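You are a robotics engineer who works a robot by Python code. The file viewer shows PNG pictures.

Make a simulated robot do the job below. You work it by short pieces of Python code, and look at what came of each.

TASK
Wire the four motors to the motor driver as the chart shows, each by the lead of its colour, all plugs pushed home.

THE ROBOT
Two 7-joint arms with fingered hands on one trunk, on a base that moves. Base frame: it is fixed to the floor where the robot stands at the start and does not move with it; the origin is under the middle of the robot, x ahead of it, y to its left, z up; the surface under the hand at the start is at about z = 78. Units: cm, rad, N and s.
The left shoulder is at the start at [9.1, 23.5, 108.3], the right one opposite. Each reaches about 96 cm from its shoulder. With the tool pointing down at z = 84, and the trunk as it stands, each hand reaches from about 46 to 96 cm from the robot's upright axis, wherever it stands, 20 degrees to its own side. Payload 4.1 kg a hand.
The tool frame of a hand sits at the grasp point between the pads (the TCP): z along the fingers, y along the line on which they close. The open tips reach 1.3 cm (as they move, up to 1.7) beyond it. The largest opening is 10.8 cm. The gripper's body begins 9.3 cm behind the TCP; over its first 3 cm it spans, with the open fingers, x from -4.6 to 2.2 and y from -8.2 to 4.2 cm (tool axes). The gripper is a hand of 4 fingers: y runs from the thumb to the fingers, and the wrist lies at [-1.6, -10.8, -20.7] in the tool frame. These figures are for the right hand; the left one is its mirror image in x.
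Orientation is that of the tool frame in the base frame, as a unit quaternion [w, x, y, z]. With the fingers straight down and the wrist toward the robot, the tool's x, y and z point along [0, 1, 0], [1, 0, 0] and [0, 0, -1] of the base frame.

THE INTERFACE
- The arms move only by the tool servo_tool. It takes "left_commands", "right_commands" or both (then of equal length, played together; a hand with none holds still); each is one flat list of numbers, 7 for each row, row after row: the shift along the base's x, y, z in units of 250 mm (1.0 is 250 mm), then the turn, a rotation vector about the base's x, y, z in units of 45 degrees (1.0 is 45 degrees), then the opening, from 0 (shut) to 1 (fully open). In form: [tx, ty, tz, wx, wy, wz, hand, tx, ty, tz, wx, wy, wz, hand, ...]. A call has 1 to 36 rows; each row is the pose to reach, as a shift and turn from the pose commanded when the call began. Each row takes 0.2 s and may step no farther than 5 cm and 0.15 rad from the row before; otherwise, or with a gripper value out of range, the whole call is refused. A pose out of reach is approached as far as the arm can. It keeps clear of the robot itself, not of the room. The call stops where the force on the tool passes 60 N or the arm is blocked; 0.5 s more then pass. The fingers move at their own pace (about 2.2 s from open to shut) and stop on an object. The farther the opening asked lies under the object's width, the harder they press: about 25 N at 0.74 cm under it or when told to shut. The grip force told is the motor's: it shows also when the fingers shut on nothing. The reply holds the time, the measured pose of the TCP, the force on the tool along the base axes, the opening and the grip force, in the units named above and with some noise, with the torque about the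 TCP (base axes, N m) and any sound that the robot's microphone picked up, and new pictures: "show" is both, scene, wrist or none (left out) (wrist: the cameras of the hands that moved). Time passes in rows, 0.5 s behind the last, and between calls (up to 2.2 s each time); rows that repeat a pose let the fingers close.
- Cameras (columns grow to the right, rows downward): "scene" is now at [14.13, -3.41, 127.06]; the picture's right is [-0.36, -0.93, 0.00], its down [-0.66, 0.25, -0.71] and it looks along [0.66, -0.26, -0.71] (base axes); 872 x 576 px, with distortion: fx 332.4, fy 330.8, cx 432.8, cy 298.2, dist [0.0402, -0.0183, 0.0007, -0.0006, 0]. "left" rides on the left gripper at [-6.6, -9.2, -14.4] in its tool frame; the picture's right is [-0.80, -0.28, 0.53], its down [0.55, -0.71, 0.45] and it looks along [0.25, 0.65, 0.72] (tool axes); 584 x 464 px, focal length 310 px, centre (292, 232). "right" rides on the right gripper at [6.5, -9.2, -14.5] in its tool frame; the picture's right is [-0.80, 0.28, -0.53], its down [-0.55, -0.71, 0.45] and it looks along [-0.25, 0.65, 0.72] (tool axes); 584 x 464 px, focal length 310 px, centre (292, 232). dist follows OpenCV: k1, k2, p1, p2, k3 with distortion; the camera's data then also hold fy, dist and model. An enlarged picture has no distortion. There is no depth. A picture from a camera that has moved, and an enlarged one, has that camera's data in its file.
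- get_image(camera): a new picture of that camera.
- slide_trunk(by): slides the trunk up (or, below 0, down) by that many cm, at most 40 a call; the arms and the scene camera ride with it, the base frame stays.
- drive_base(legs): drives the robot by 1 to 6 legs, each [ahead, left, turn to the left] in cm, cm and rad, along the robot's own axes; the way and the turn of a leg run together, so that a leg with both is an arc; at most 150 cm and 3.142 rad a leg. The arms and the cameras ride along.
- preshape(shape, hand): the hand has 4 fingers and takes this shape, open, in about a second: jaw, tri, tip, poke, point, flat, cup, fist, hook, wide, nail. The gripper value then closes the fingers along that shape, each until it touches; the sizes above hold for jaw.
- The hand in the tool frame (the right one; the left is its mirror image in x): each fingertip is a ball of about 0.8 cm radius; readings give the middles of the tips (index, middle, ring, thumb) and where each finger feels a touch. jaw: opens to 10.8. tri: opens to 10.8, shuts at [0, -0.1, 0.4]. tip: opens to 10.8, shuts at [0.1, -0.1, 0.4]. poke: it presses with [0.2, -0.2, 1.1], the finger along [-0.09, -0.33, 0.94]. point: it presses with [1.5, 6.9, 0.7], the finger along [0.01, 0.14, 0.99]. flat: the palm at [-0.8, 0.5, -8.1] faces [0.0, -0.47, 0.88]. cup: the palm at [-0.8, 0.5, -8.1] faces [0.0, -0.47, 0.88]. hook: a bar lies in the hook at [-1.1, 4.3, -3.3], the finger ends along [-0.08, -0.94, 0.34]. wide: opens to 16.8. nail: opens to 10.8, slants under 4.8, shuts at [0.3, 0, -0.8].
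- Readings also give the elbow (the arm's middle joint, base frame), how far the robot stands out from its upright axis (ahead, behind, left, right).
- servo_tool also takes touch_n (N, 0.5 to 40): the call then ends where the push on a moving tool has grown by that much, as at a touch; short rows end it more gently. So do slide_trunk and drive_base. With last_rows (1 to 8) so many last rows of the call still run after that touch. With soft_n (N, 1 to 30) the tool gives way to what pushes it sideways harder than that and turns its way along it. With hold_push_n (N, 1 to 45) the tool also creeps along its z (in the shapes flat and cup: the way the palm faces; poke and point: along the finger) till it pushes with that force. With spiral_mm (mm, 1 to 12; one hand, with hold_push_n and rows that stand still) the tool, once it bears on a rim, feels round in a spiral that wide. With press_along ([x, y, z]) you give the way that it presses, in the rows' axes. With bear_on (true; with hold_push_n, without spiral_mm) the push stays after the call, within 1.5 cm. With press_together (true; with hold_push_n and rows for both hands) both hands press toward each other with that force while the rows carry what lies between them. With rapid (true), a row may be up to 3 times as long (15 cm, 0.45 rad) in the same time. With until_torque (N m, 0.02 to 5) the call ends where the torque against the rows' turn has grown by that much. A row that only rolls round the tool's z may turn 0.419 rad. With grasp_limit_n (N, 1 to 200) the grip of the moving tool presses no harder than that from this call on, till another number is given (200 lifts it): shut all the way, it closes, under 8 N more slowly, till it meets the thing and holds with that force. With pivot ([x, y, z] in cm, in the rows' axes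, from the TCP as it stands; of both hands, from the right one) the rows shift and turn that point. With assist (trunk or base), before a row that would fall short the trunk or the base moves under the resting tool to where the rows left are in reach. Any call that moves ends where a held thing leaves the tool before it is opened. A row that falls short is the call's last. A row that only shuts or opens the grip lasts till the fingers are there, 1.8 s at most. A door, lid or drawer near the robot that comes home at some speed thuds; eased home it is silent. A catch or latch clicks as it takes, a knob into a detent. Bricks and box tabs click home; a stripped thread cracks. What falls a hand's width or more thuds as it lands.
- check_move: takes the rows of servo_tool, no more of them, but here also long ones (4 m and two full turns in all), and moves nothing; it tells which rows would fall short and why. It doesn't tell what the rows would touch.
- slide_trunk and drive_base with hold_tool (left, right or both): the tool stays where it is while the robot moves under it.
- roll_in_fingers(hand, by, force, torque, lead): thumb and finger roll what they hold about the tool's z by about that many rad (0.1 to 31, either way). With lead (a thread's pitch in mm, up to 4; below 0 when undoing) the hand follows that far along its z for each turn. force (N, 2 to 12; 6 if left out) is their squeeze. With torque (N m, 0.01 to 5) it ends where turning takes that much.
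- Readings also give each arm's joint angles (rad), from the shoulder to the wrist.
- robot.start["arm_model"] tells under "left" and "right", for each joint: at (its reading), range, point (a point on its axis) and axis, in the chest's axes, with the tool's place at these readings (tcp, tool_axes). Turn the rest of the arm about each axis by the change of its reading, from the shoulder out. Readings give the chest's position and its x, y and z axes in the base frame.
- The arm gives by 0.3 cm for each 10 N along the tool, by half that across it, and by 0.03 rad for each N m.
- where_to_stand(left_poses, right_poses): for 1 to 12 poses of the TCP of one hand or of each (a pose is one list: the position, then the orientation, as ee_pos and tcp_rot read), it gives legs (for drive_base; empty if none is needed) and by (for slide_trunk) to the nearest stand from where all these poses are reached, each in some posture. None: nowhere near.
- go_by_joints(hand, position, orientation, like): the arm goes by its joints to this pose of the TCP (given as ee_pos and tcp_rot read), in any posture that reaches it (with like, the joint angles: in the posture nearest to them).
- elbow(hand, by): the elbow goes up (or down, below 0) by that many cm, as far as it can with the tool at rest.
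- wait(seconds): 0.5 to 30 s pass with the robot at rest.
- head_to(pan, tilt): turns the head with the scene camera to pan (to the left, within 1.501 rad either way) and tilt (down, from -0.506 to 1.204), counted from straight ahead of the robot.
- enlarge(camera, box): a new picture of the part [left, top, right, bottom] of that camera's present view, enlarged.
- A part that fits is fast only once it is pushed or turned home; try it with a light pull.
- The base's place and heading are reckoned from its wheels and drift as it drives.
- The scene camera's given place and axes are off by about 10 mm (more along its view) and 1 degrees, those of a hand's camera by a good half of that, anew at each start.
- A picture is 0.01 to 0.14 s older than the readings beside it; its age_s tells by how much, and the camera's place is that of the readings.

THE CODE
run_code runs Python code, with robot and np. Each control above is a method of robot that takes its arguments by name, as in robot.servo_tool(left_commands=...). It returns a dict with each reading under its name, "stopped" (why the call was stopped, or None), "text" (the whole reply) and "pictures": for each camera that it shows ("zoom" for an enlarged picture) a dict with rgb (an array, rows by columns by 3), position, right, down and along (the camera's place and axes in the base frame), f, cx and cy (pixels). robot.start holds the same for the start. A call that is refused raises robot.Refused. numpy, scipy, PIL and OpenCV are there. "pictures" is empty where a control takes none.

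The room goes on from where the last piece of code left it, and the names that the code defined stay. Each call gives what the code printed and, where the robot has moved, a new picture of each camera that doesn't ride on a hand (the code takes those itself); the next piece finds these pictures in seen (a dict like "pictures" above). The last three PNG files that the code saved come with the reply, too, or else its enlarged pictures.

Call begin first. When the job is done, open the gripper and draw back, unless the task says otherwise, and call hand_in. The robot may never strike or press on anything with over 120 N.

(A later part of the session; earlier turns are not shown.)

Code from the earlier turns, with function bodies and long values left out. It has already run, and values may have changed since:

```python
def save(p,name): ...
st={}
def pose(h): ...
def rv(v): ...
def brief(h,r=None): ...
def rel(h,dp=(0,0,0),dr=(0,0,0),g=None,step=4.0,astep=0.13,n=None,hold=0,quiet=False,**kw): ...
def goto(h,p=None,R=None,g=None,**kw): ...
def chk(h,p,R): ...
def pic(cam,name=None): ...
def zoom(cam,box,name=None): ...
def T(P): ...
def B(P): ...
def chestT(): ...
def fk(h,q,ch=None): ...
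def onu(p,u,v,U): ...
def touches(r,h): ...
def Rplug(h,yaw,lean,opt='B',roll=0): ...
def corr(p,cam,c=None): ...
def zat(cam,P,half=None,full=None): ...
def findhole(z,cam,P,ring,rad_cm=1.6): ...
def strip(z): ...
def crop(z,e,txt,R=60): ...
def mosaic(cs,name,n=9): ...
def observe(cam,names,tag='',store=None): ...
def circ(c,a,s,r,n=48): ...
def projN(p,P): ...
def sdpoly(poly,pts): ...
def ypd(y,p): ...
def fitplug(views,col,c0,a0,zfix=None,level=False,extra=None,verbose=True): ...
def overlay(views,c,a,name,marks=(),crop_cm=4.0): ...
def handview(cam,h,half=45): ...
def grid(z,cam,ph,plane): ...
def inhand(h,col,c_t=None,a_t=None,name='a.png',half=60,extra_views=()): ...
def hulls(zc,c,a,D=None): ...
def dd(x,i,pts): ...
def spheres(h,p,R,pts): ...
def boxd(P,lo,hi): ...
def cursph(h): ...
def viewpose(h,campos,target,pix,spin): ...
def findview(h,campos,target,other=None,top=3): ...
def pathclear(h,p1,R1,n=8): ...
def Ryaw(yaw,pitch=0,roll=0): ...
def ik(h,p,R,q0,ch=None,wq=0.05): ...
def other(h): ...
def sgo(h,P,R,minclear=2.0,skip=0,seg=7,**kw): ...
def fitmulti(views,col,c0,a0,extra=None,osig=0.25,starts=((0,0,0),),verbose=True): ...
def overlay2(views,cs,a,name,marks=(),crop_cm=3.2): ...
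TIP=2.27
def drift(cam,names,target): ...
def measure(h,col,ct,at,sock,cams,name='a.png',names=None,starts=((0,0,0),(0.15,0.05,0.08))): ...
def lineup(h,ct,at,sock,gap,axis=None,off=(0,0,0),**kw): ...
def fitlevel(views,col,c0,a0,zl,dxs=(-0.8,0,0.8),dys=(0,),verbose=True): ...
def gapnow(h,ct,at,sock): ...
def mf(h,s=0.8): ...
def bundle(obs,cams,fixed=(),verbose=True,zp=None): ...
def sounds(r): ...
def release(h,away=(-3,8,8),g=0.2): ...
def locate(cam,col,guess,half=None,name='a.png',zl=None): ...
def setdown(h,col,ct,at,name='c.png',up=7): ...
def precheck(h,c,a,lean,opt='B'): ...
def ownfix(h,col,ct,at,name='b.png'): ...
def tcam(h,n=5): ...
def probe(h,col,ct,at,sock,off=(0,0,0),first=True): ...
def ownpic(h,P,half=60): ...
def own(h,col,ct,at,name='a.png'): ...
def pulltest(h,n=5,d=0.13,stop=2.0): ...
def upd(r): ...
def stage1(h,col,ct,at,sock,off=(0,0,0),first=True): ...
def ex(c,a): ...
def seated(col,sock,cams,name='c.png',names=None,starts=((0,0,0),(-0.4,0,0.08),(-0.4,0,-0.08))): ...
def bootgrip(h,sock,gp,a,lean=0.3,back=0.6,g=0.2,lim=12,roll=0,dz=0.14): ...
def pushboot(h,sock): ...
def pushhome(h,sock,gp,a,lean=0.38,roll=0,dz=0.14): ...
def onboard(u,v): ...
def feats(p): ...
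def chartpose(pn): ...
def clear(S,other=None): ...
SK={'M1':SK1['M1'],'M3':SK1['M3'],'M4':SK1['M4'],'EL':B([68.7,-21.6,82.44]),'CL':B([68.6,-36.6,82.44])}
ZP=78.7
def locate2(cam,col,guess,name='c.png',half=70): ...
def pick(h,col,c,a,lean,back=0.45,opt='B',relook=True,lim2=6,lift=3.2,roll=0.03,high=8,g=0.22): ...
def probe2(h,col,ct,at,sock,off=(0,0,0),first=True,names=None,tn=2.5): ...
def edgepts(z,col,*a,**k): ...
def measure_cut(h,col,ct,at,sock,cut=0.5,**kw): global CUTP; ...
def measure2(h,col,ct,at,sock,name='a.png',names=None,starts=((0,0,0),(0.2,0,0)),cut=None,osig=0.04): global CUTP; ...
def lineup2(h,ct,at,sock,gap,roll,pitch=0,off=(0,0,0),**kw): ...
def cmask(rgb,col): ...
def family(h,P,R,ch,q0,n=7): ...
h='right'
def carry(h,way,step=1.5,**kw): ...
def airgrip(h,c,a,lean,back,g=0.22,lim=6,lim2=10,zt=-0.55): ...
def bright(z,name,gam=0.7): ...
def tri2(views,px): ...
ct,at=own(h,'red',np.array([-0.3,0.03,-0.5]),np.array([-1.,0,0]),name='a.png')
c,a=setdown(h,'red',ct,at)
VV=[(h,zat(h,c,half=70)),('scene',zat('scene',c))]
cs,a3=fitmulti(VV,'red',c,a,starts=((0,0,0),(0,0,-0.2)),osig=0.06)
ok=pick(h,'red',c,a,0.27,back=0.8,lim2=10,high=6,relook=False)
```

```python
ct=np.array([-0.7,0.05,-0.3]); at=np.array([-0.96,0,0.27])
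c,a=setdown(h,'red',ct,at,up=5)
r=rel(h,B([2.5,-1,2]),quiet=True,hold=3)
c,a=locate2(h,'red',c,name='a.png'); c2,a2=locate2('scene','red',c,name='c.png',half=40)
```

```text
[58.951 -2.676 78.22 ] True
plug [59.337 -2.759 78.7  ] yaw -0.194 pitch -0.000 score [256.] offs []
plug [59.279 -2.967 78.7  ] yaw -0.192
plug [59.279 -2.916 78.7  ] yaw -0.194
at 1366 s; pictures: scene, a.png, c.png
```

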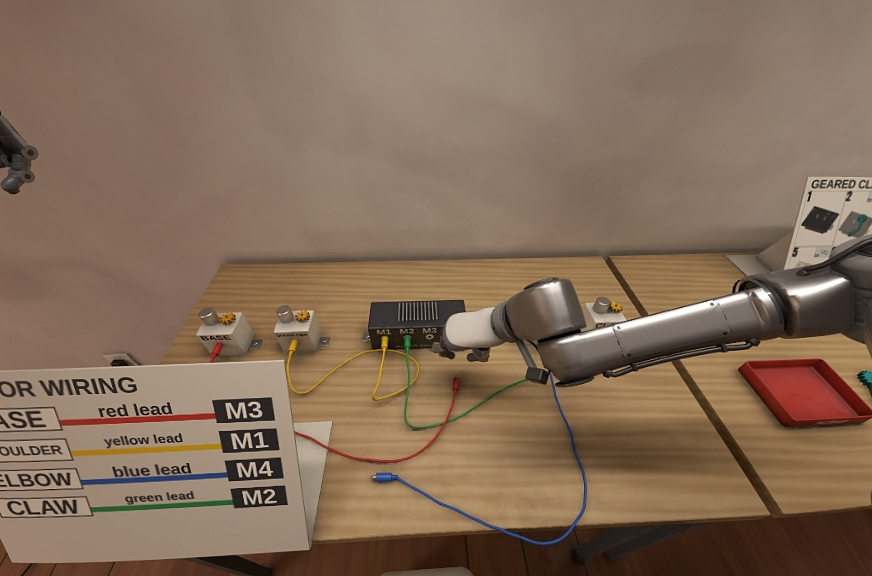

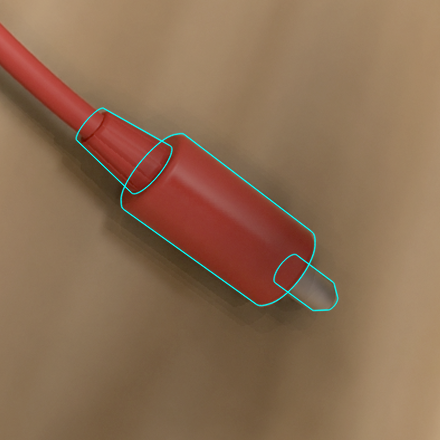

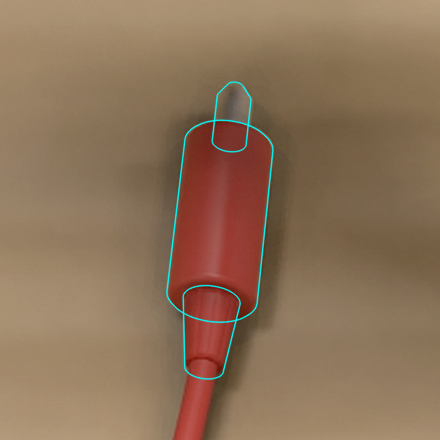

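```python
c=0.5*(c+c2)
out=airgrip(h,c,a,0.29,0.5,zt=-0.4); print(out)
if out is not None: ct,at=own(h,'red',*out)
```

```text
target [59.13  -2.943 78.388]
err [ 0.    -0.051  0.082]
right: p=[ 54.61 -22.86  78.49] q=[ 0.141  0.266  0.953 -0.042] F=[-0.1 -0.2  0.9] T=[0.   0.02 0.  ] w=0.57 gf=5.8
  > right_touch: [[0.21, 0.62, -0.38], -, -, [0.0, -0.57, -0.29]]
  > right_touch: [[0.07, 0.74, -0.4], -, -, [-0.09, -0.43, -0.28]]
right: p=[ 54.51 -22.78  81.63] q=[ 0.141  0.266  0.953 -0.042] F=[-0.2  0.   0.5] T=[ 0.01 -0.02  0.02] w=0.64 gf=10.0
  > right_touch: [[0.09, 0.64, -0.26], -, -, [-0.08, -0.52, -0.28]]
(array([-0.229,  0.03 , -0.257]), array([-0.958, -0.   ,  0.286]))
own view: c [-0.376  0.076  0.023] a [-0.989  0.016  0.149]
at 1375 s; pictures: scene, b.png, a.png
```

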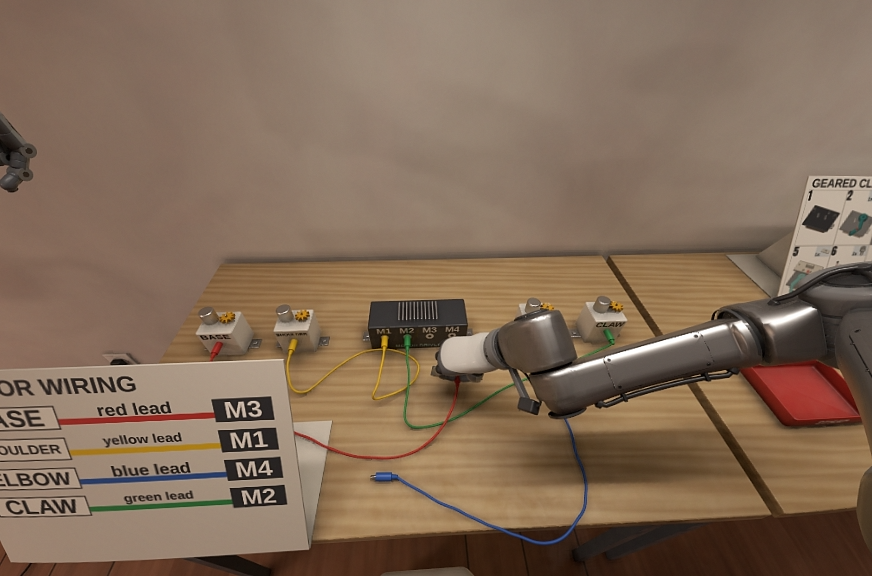

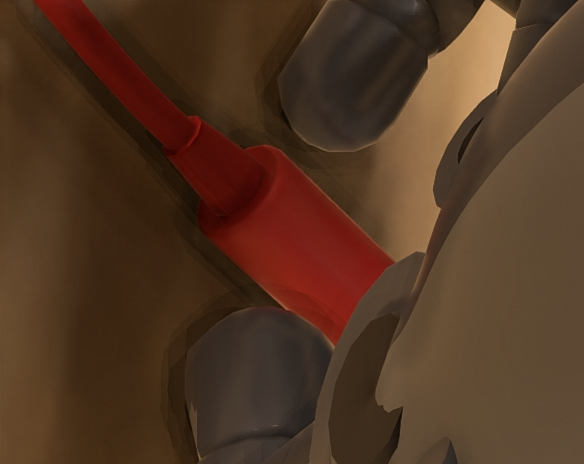

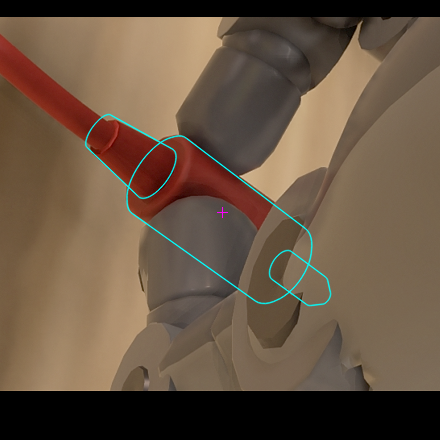

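```python
r=goto(h,B([62.5,2.0,82.6]),Rplug(h,0,0.17,roll=0.12),step=0.7,astep=0.05,quiet=True,hold=3); touches(r,h)
ct,at=measure2(h,'red',np.array([-0.35,0.05,-0.05]),np.array([-0.98,0,0.2]),'M3',names=['M4'],starts=((0,0,0),(0.15,0,0),(-0.15,0,0)))
print(st[h+'_grip_force'],T(st['right_elbow']))
```

```text
> right_touch: [[0.05, 0.73, -0.24], -, -, [-0.11, -0.55, -0.29]]
scene  []
plug [62.712  2.036 82.709] yaw 0.116 pitch -0.063 score [120. 100.] offs [ 0.02 -0.03]
in tool [-0.172  0.021 -0.148] [-0.965  0.106  0.241]  tip-socket [-3.832  0.2    0.213] axis [ 0.991  0.116 -0.063]
10.1 [ 50.605 -40.296 118.06 ]
at 1378 s; pictures: scene, a.png
```

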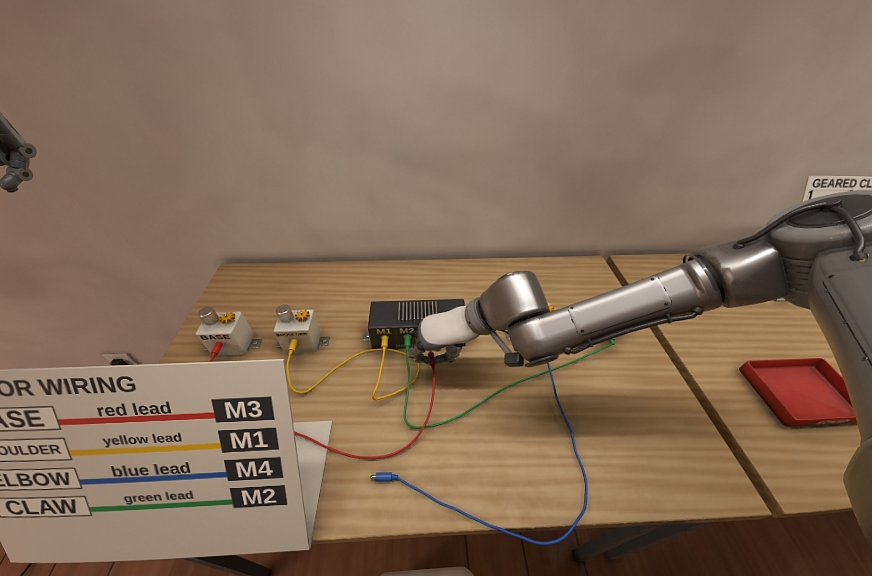

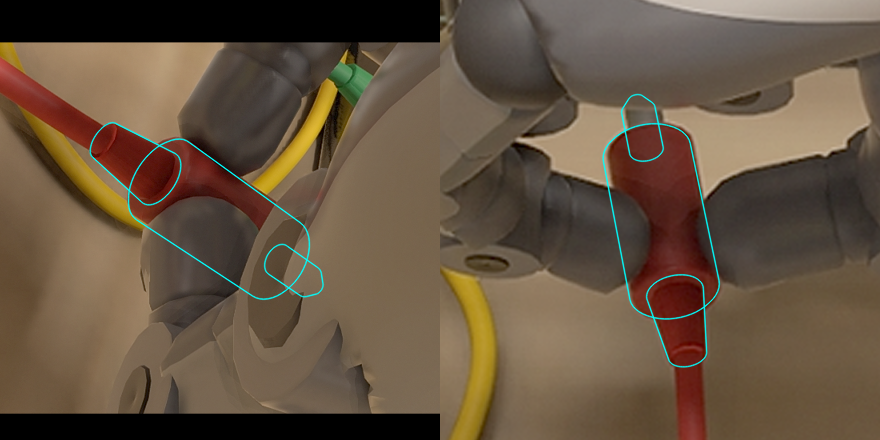

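```python
r=lineup2(h,ct,at,'M3',2.2,0.12)
r=lineup2(h,ct,at,'M3',0.6,0.12,step=0.3)
upd(robot.wait(seconds=0.5))
ct,at=measure2(h,'red',ct,at,'M3',names=['M4'],cut=0.6,starts=((0,0,0),(0.15,0,0),(-0.15,0,0)))
print(st[h+'_grip_force'],st.get(h+'_touch'))
save(zat('scene',SK['M3']-B([2,-2,0]),half=36),'b.png')
```

```text
> right_touch: [[0.08, 0.69, -0.33], -, -, [-0.19, -0.47, -0.32]]
  > right_touch: [[0.09, 0.67, -0.29], -, -, [-0.21, -0.56, -0.19]]
scene  []
plug [66.047  2.222 82.594] yaw -0.030 pitch 0.063 score [125.  77.] offs [0.03 0.03]
in tool [-0.201  0.013 -0.168] [-0.98   0.081  0.18 ]  tip-socket [-0.523  0.048  0.383] axis [ 0.998 -0.029  0.063]
9.8 [[0.09, 0.76, -0.29], None, None, [-0.18, -0.49, -0.19]]
at 1385 s; pictures: scene, a.png, b.png
```

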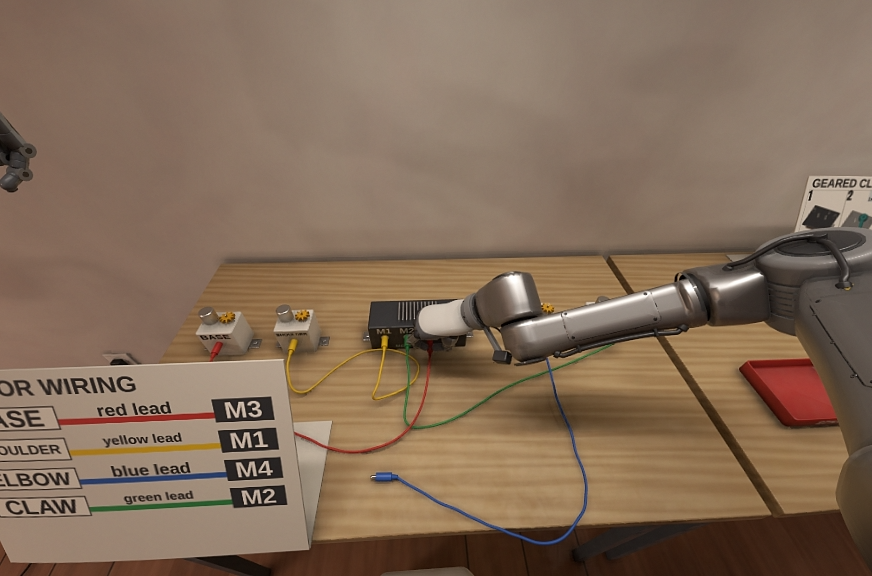

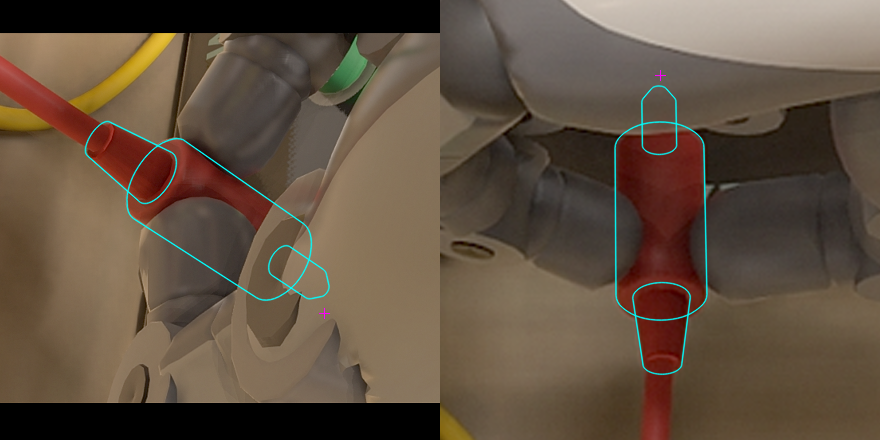

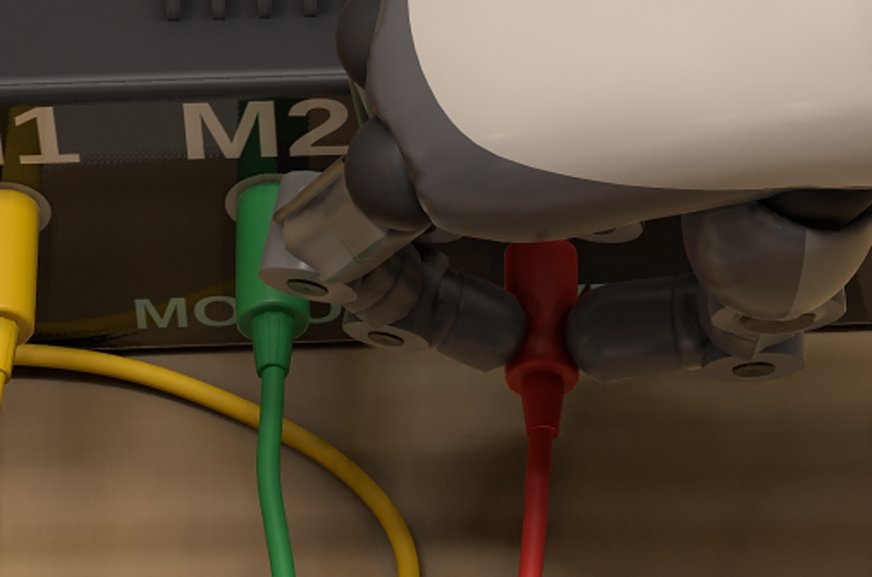

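```python
for k in range(3):
    upd(robot.wait(seconds=0.5)); gapnow(h,ct,at,'M3')
c_,a_=measure2(h,'red',ct,at,'M3',names=['M4'],cut=0.7,starts=((0,0,0),(0,0,-0.06),(0.1,0,0)))
SKm2=0.5*(SK['M1']+SK['M3']); z=zat('scene',SKm2-B([1.3,0,0]),half=40)
cs,a3=fitlevel([('scene',z)],'green',SKm2-B([1.27,0,0]),B([1,0,0]),82.38,dxs=(0,)); overlay2([('scene',z)],cs,a3,'b.png')
```

```text
tip-socket [-0.537  0.006  0.391] F [-0.436 -0.264  0.1  ]
tip-socket [-0.525 -0.     0.381] F [-0.298  0.531  0.3  ]
tip-socket [-0.525 -0.     0.391] F [0.41  0.042 0.2  ]
scene  []
plug [65.971  2.163 82.475] yaw -0.035 pitch 0.072 score [120.  73.] offs [ 0.04 -0.08]
in tool [-0.161 -0.008 -0.066] [-0.983  0.075  0.17 ]  tip-socket [-0.543 -0.023  0.302] axis [ 0.997 -0.035  0.072]
plug [67.498  6.891 82.38 ] yaw 0.011 pitch 0.000 score [118.] offs []
at 1386 s; pictures: scene, a.png, b.png
```

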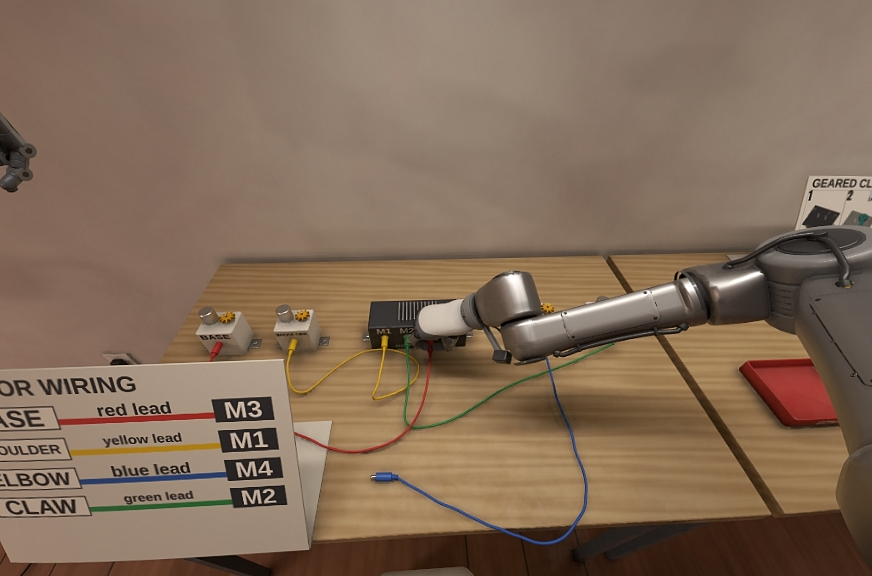

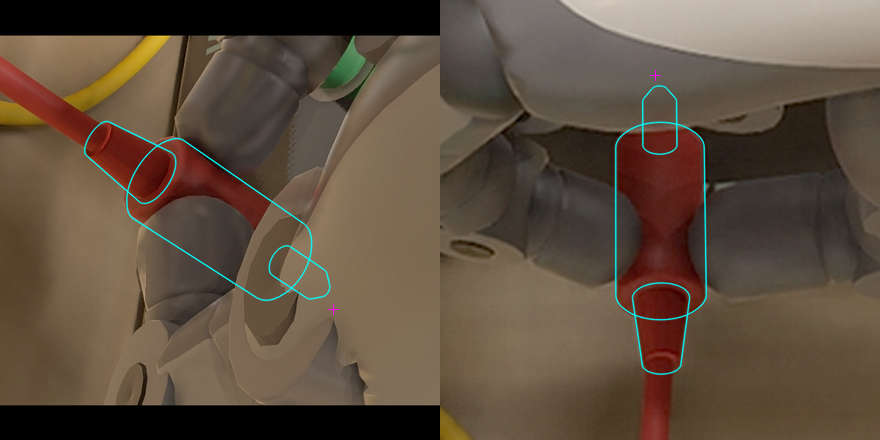

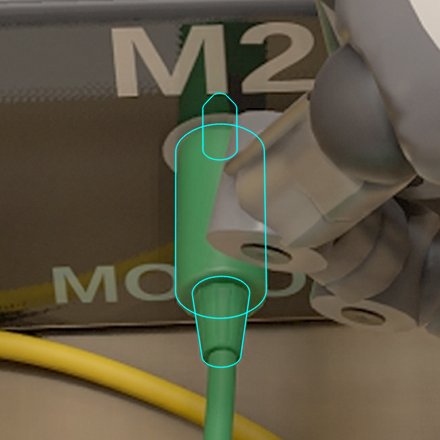

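```python
ct=np.array([-0.18,0.0,-0.11]); at=np.array([-0.979,0.082,0.188]); at/=np.linalg.norm(at)
r=lineup2(h,ct,at,'M3',0.45,0.12,pitch=0.02,step=0.2); upd(robot.wait(seconds=0.5)); gapnow(h,ct,at,'M3')
r=rel(h,B([1.1,0,0]),step=0.08,touch_n=3.5,quiet=True); sounds(r); print('stopped' if r['stopped'] else 'no touch',st.get(h+'_touch'),st[h+'_grip_force']); print(mf(h)); gapnow(h,ct,at,'M3')
c_,a_=measure2(h,'red',ct,at,'M3',names=['M4'],cut=0.8,starts=((0,0,0),(0.1,0,0)))
save(zat('scene',SK['M3']-B([2,-2,0]),half=30),'b.png')
```

```text
> right_touch: [[0.01, 0.65, -0.34], -, -, [-0.18, -0.62, -0.2]]
tip-socket [-0.489 -0.039  0.017] F [ 0.342  0.23  -0.9  ]
  text: ["stopped in row 12 (right hand): the force on the tool changed by as much as was asked; the commanded pose now lies on the row's line, as far along as the tool got"]
stopped [[0.13, 0.66, -0.31], None, None, [-0.17, -0.5, -0.16]] 9.3
[-0.525 -0.402 -0.51 ]
tip-socket [ 0.197 -0.025 -0.103] F [ 0.225  1.144 -1.   ]
scene  []
plug [66.774  2.137 82.338] yaw -0.018 pitch 0.073 score [119.  78.] offs [0.01 0.01]
in tool [-0.241  0.087 -0.214] [-0.988  0.072  0.138]  tip-socket [0.236 0.008 0.133] axis [ 0.997 -0.018  0.073]
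at 1394 s; pictures: scene, a.png, b.png
```

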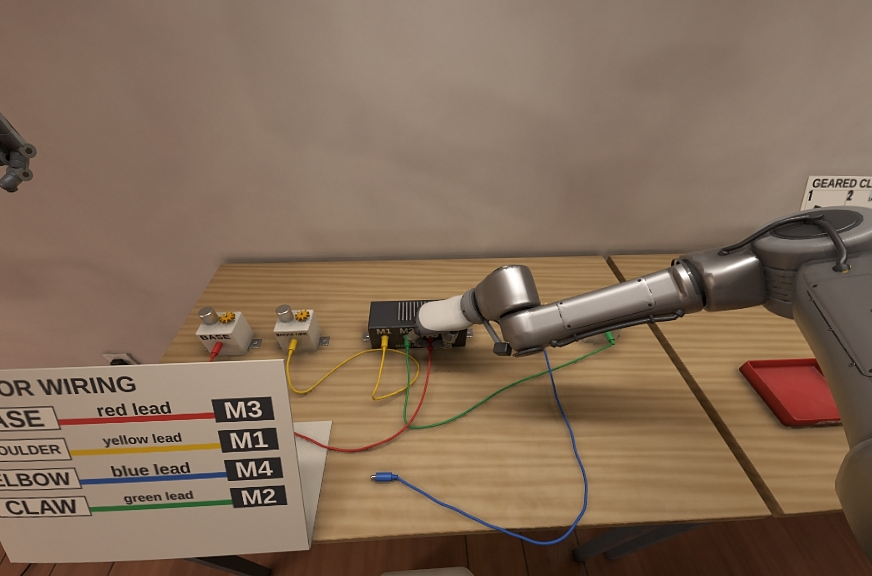

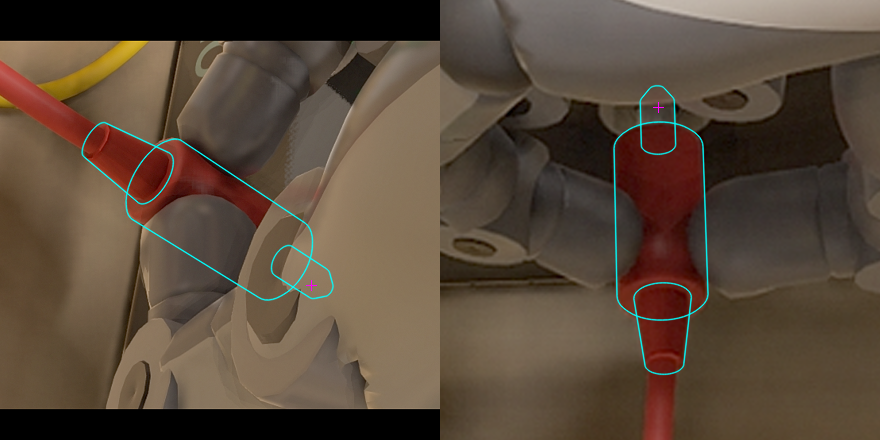

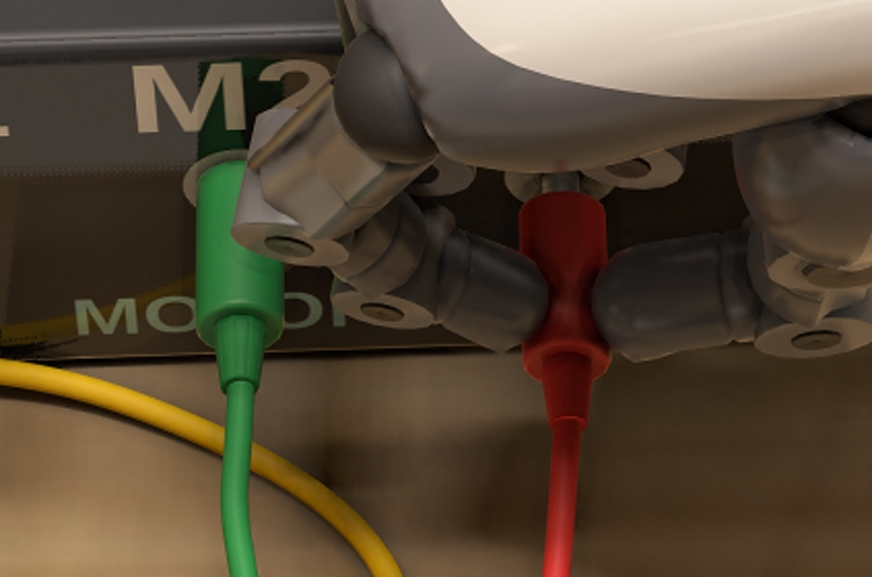

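```python
ct,at=c_,a_
for i in range(5):
    r=rel(h,B([0.15,0,0]),n=2,quiet=True,hold=1); sounds(r); F=mf(h,0.6); g=gapnow(h,ct,at,'M3'); print('  mean',F,st.get(h+'_touch'),st[h+'_grip_force'])
    if F[0]<-5.3: break
c_,a_=measure2(h,'red',ct,at,'M3',names=['M4'],starts=((0,0,0),(-0.15,0,0)))
save(zat('scene',SK['M3']-B([2,-2,0]),half=30),'b.png')
```

```text
text: []
tip-socket [ 0.253 -0.007  0.133] F [-2.676 -0.539 -0.9  ]
  mean [-2.894 -0.405 -0.92 ] [[0.12, 0.69, -0.33], None, None, [-0.18, -0.42, -0.26]] 10.4
  text: []
tip-socket [0.26  0.123 0.188] F [-4.201  1.037 -1.   ]
  mean [-4.46  -0.013 -0.36 ] [[0.04, 0.73, -0.27], None, None, [-0.07, -0.48, -0.29]] 9.7
  text: []
tip-socket [ 0.469 -0.014  0.188] F [-4.881 -0.909  0.4  ]
  mean [-5.229 -0.386 -0.22 ] [[-0.02, 0.64, -0.3], None, None, [-0.24, -0.5, -0.22]] 10.0
  text: []
tip-socket [0.511 0.048 0.173] F [-5.16  0.16  0.5 ]
  mean [-5.298 -0.018  0.32 ] [[0.06, 0.67, -0.12], None, None, [-0.21, -0.59, -0.19]] 9.9
  text: []
tip-socket [0.785 0.116 0.189] F [-5.513 -0.925  0.6  ]
  mean [-5.29  -1.014  0.41 ] [[-0.03, 0.75, -0.1], None, [-3.87, 1.79, -3.48], [-0.27, -0.56, -0.11]] 10.2
scene  []
plug [66.9    2.212 82.142] yaw -0.031 pitch 0.137 score [168. 115.] offs [ 0.05 -0.02]
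in tool [ 0.229 -0.04  -0.117] [-0.995  0.065  0.072]  tip-socket [0.321 0.015 0.134] axis [ 0.99  -0.031  0.137]
at 1403 s; pictures: scene, a.png, b.png
```

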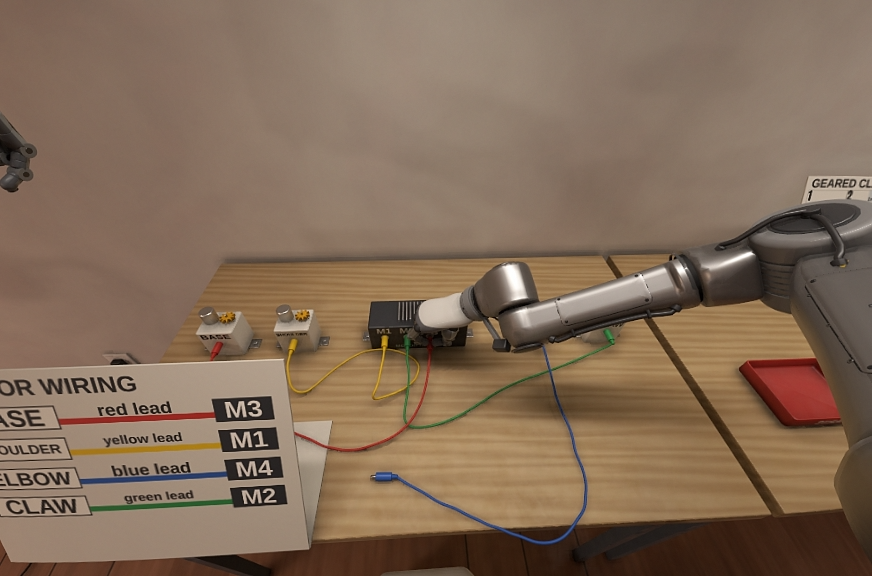

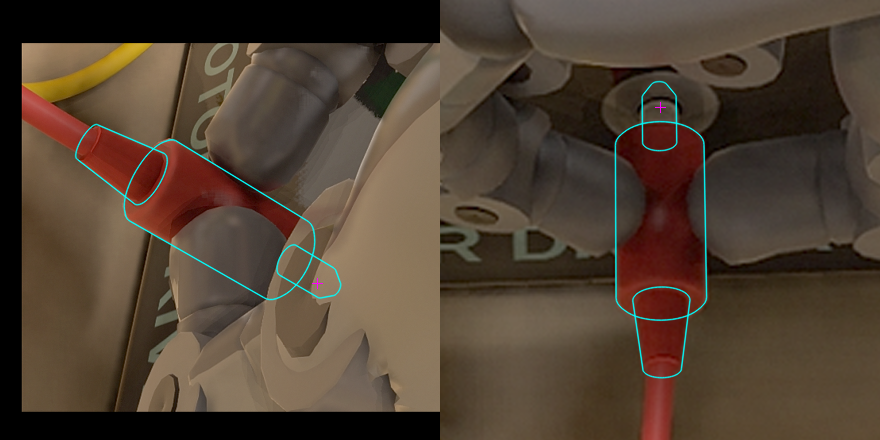

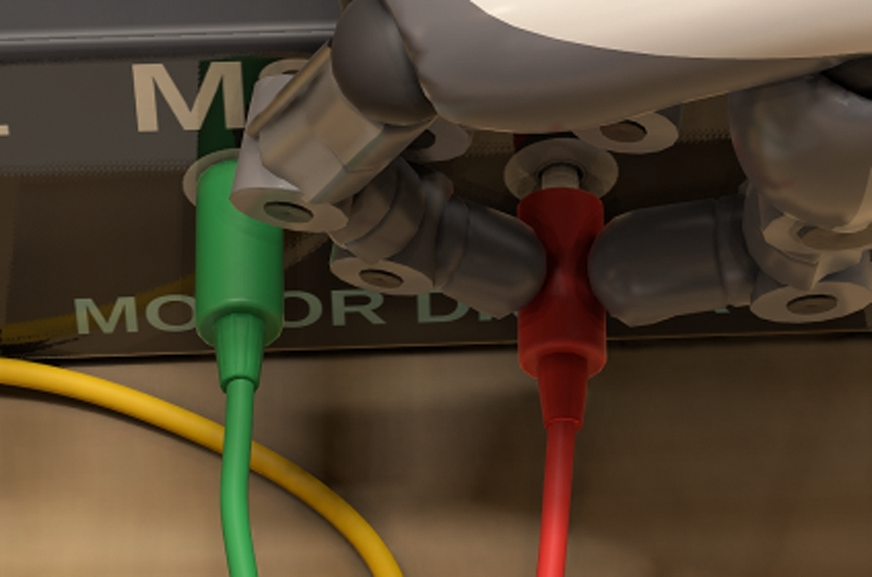

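```python
ct,at=c_,a_
r=rel(h,B([-0.2,0,0.0]),n=1,quiet=True,hold=1)
r=rel(h,B([0,0,0.25]),n=3,quiet=True,hold=1); print(mf(h,0.6),st.get(h+'_touch'),st[h+'_grip_force'])
for i in range(2):
    r=rel(h,B([0.15,0,0]),n=2,quiet=True,hold=1); sounds(r); F=mf(h,0.6); print('  mean',F,st.get(h+'_touch'),st[h+'_grip_force'],st[h+'_gripper_width'])
    if F[0]<-4.8: break
c_,a_=measure2(h,'red',ct,at,'M3',names=['M4'],starts=((0,0,0),(-0.15,0,0)))
save(zat('scene',SK['M3']-B([2,-2,0]),half=30),'b.png')
```

```text
[-0.049 -0.868 -0.59 ] [[-0.1, 0.54, -0.1], None, None, [-0.18, -0.49, -0.1]] 7.8
  text: []
  mean [-1.205 -0.02   3.34 ] [None, None, [-3.63, 2.49, -3.05], None] 7.3 0.0
  text: []
  mean [-2.603  1.145  4.63 ] None 9.8 0.0
scene  []
plug [66.851  2.296 81.944] yaw -0.021 pitch 0.238 score [178. 100.] offs [ 0.11 -0.03]
in tool [ 0.688 -0.17   0.41 ] [-0.996  0.085 -0.031]  tip-socket [0.184 0.071 0.231] axis [ 0.971 -0.02   0.236]
at 1409 s; pictures: scene, a.png, b.png
```

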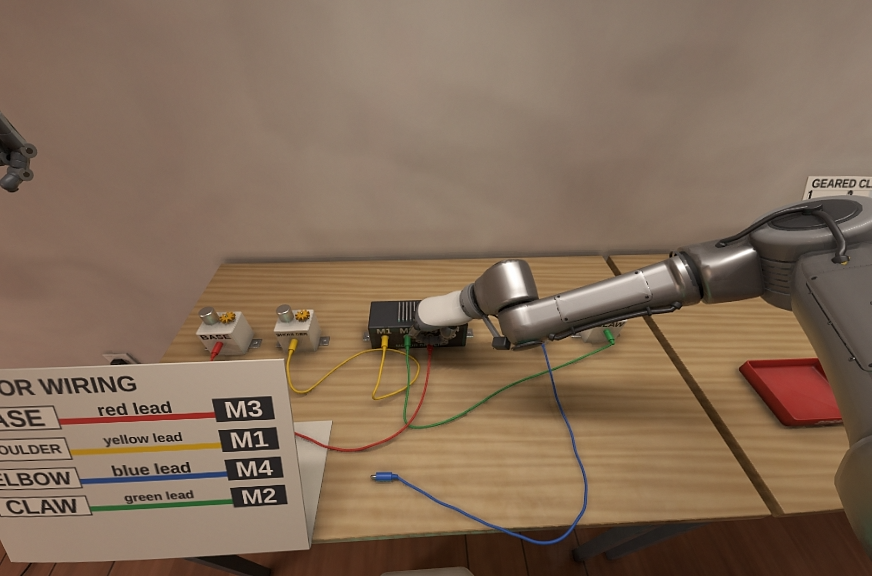

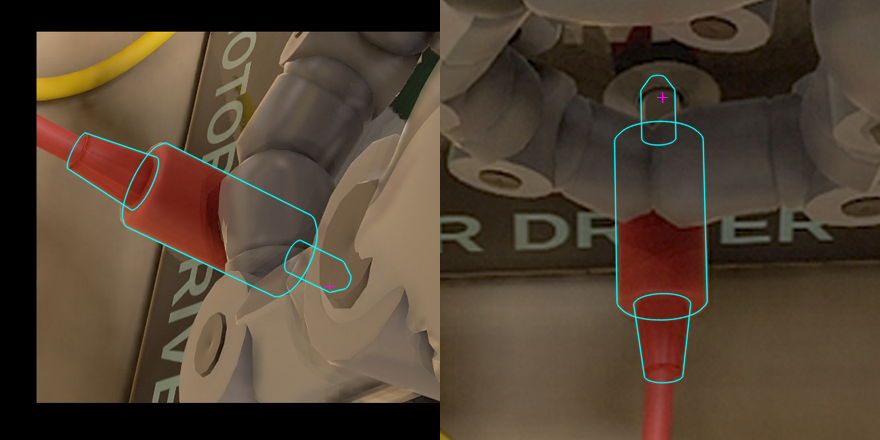

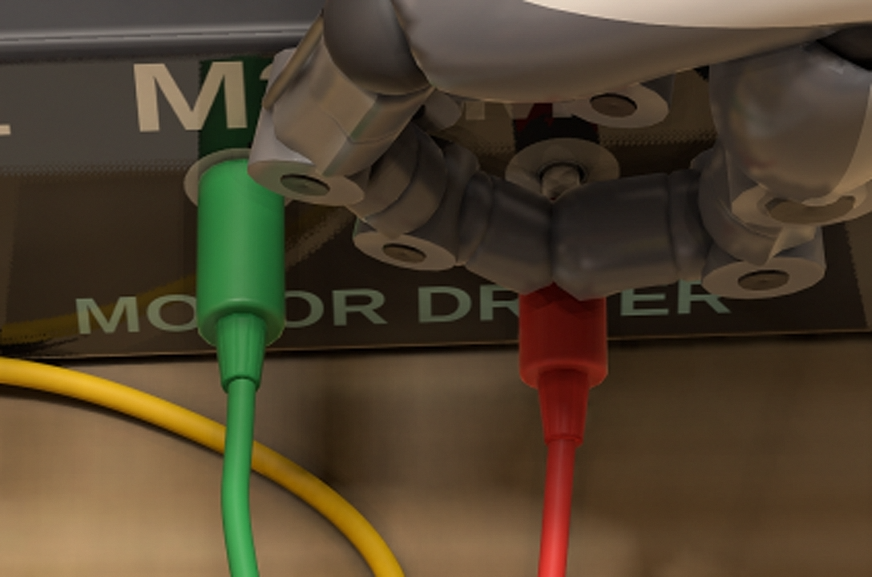

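```python
r=rel(h,B([-0.3,0,1.0]),step=0.25,quiet=True); sounds(r); touches(r,h)
r=rel(h,B([-0.7,-2.5,6.5]),step=1,quiet=True,g=0.2,hold=3); sounds(r)
def hang(col,sock,name='c.png',p0=0.2):
    S=SK[sock]; a0=B([np.cos(p0),0,np.sin(p0)]); c0=S-2.05*a0
    VV=[(h,zat(h,c0,half=60)),('scene',zat('scene',c0))]
    def ex(c,a):
        t=((S-c)@B([1,0,0]))/(a@B([1,0,0])); return 0.5*(c+t*a-S)
    cs,a=fitmulti(VV,col,c0,a0,starts=((0,0,0),(0.2,0,-0.1),(-0.2,0,0.1)),extra=ex,osig=0.08); overlay2(VV,cs,a,name,marks=[S])
    c=0.5*(cs[0]+cs[1]); print('tip-socket',T(c+TIP*a-S),'sleeve',T(c-1.9*a-S)); return c,a
c,a=hang('red','M3')
```

```text
text: ['stopped in row 4 (right hand): the held thing left the tool; the commanded pose is now the measured one']
  > stopped in row 4 (right hand): the held thing left the tool; the commanded pose is now the measured one
  text: []
plug [66.787  2.201 81.952] yaw -0.025 pitch 0.224 score [150. 158.] offs [ 0.09 -0.08]
tip-socket [0.235 0.023 0.103] sleeve [-3.83   0.123 -0.822]
at 1413 s; pictures: scene, c.png
```

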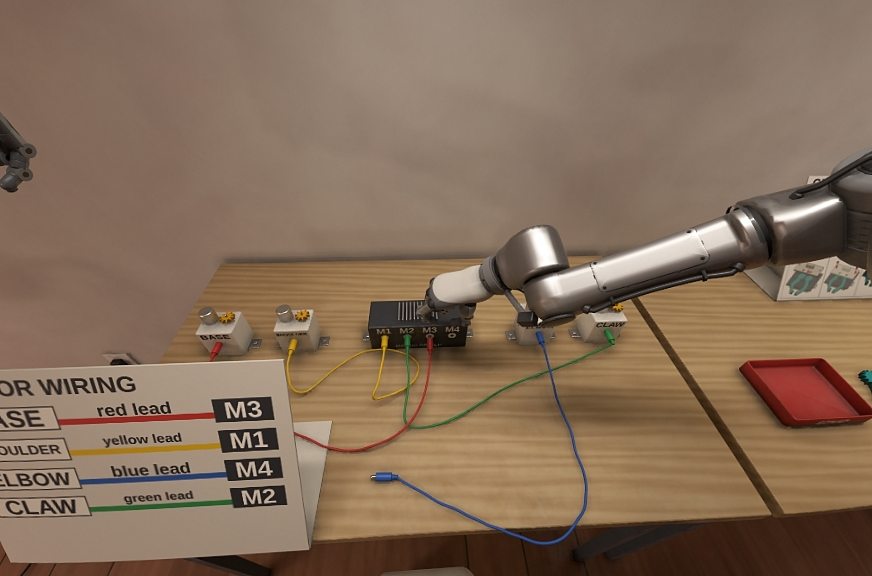

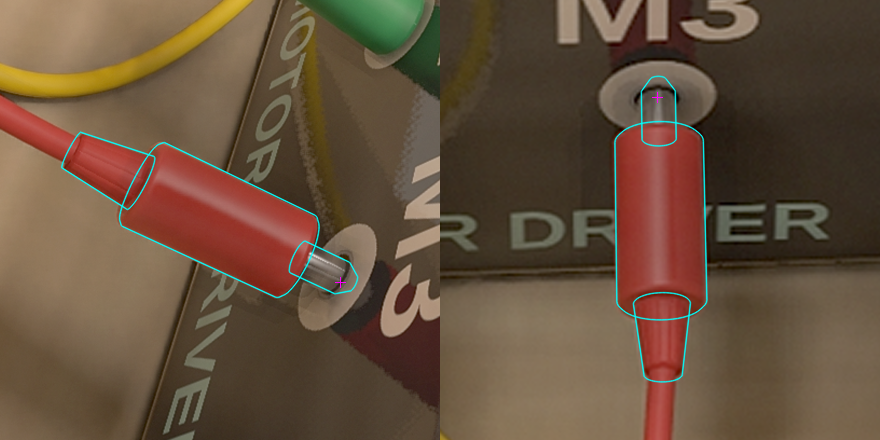

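```python
ok=bootgrip(h,'M3',0.74,a,lean=0.55,roll=0.05,g=0.18,dz=0.2)
if ok:
    p_,R_=pose(h); save(ownpic(h,p_+R_@[0,0,-.7],half=75),'a.png')
    tc=st.get(h+'_touch'); print(tc, mf(h))
    if tc and tc[0] and tc[3]:
        m=0.5*(np.array(tc[0])+np.array(tc[3])); p_,R_=pose(h); print('pinch',m,'rel socket',T(p_+R_@m-SK['M3']))
```

```text
place error [ 0.058 -0.063  0.113]
right: p=[ 62.46 -20.25  81.18] q=[ 0.271  0.173  0.946 -0.022] F=[-1.1 -1.5 -0.3] T=[0.   0.02 0.  ] w=0.09 gf=12.0
  > right_touch: [[0.17, 0.34, -0.73], -, -, [-0.01, -0.43, -0.49]]
[[0.32, 0.76, -0.79], [-0.97, -0.28, -6.32], [-2.7, -0.39, -7.12], [0.17, -1.02, -0.81]]
[[0.17, 0.34, -0.73], None, None, [-0.01, -0.43, -0.49]] [-0.523 -0.614  0.1  ]
pinch [ 0.08  -0.045 -0.61 ] rel socket [-3.548 -0.025 -0.734]
at 1422 s; pictures: scene, a.png
```

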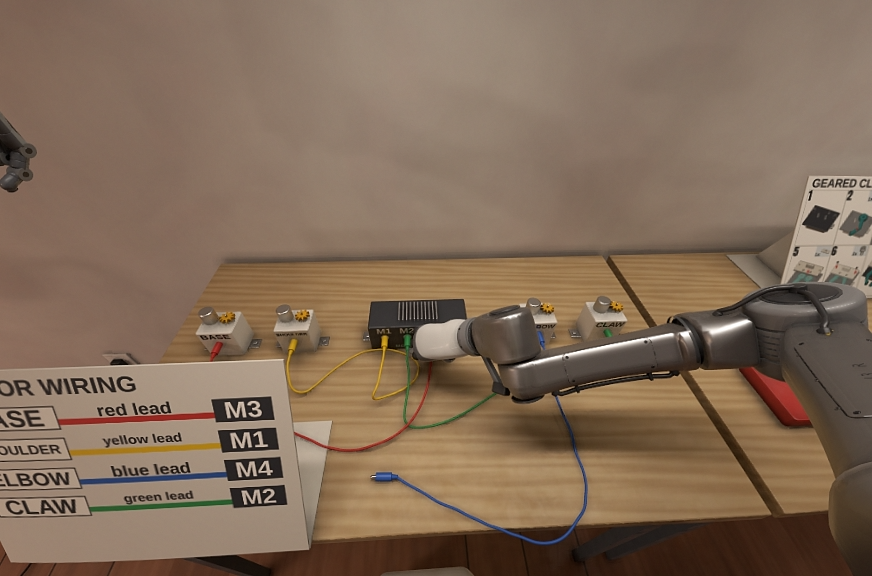

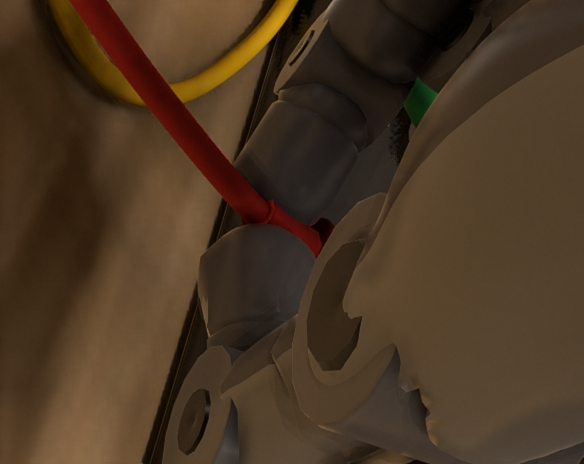

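```python
S=SK['M3']
for i in range(4):
    p_,R_=pose(h); w=B([0,0.05,0]); dp=rv(w)@(p_-S)-(p_-S)+B([0.05,0,0])
    r=rel(h,dp,w,n=2,hold=3,quiet=True); sounds(r); tc=st.get(h+'_touch'); p_,R_=pose(h)
    if not(tc and tc[0] and tc[3]): print('lost',tc); break
    m=0.5*(np.array(tc[0])+np.array(tc[3])); print(T(st[h+'_mean force']),'pinch',m,T(p_+R_@m-S))
p_,R_=pose(h); save(ownpic(h,p_+R_@[0,0,-.7],half=75),'a.png'); save(zat('scene',SK['M3']-B([2,-2,0]),half=30),'b.png')
```

```text
text: []
[-2.658 -0.618 -0.72 ] pinch [ 0.015 -0.015 -0.56 ] [-3.517  0.035 -0.527]
  text: []
[-3.687 -0.064 -2.04 ] pinch [ 0.095 -0.065 -0.63 ] [-3.571 -0.113 -0.278]
  text: []
[-4.479 -0.403 -1.6  ] pinch [ 0.02  -0.06  -0.635] [-3.491 -0.074 -0.047]
  text: []
[-5.003 -0.039 -1.23 ] pinch [ 0.09  -0.045 -0.565] [-3.458 -0.093 -0.023]
at 1428 s; pictures: scene, a.png, b.png
```

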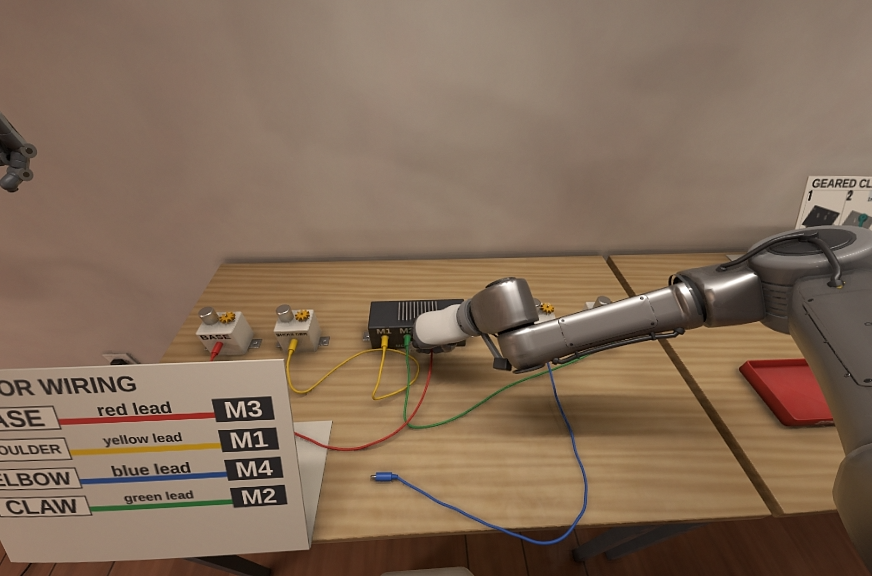

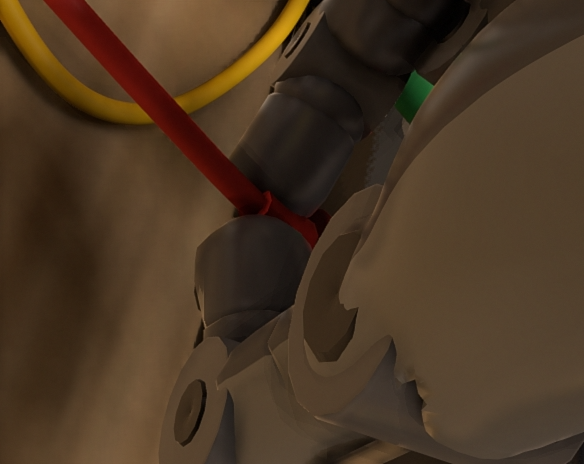

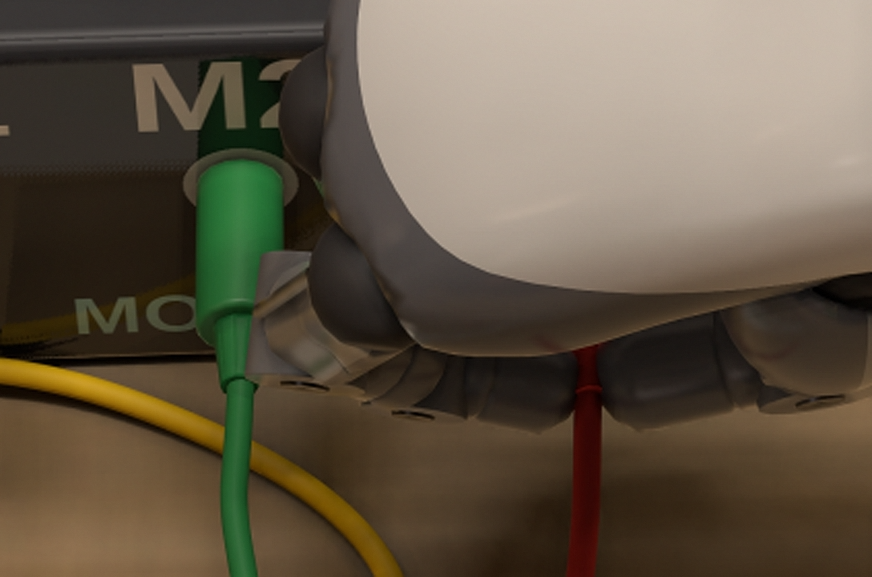

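```python
r=rel(h,B([0,0.1,-0.03]),n=1,hold=2,quiet=True)
print('snap',pushboot(h,'M3'))
save(zat('scene',SK['M3']-B([2,-2,0]),half=30),'b.png')
```

```text
pinch [ 0.115 -0.115 -0.645] rel socket [-3.564 -0.015  0.07 ]
  text: []
8 moved [ 0.049  0.071 -0.04 ] F [-7.564 -1.132 -0.2  ] 0.06 12.2 [[0.1, 0.38, -0.55], None, None, [0.0, -0.39, -0.58]]
  text: ['heard: snap']
14 moved [ 0.606  0.059 -0.16 ] F [-10.214  -1.45   -1.4  ] 0.13 11.9 [[0.13, 0.29, -0.5], None, None, [0.02, -0.45, -0.59]]
  text: []
14 moved [ 0.755  0.059 -0.06 ] F [-13.887  -1.286  -2.1  ] 0.16 12.1 [[0.21, 0.3, -0.66], None, None, [-0.15, -0.49, -0.62]]
snap True
at 1436 s; pictures: scene, b.png
```

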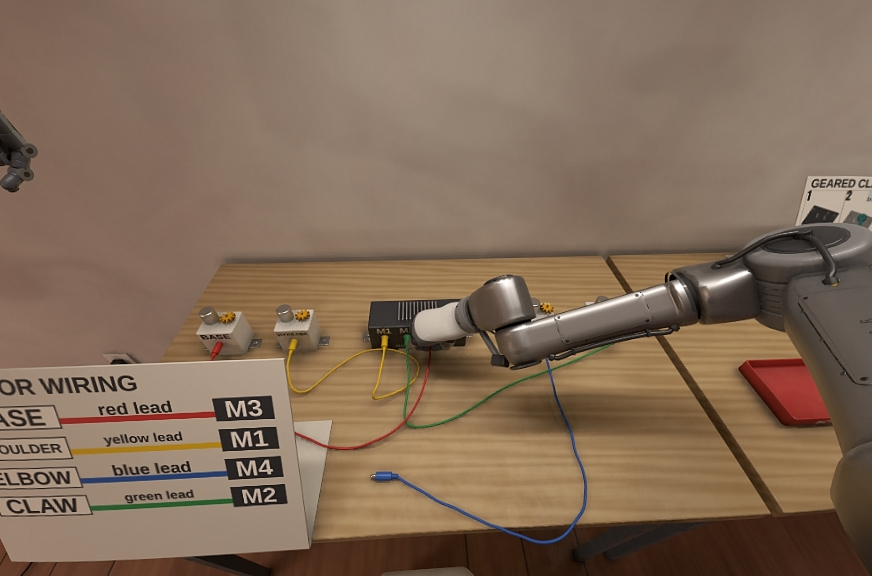

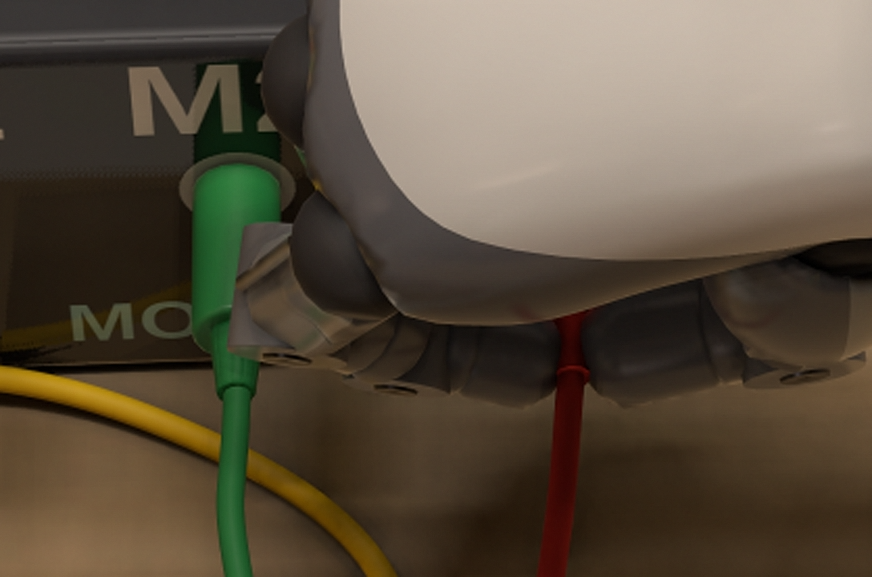

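```python
r=rel(h,B([-0.3,0,0]),n=1,hold=1,quiet=True); sounds(r)
r=rel(h,g=0.15,n=6,quiet=True); touches(r,h)
r=rel(h,B([-1.2,0,5]),step=0.7,touch_n=4,quiet=True); touches(r,h); print(r['stopped'])
r=goto(h,B([65.5,-5,92]),Rplug(h,0,0.1),step=1,quiet=True,hold=3)
gp,a=seated('red','M3',['right','scene'],names=['M4'],name='a.png')
cb,ab=locate2('scene','blue',B([42.6,10.9,ZP]),name='c.png',half=50)
```

```text
text: []
None
right  ['M4']
scene  ['M4']
plug [67.512  2.099 82.395] yaw 0.001 pitch -0.002 score [128.  91.] offs [ 0.03 -0.02]
M3 gap [-0.02 -0.03] axis [ 1.     0.001 -0.002]
plug [42.65 10.76 78.7 ] yaw 1.51
at 1444 s; pictures: scene, a.png, c.png
```

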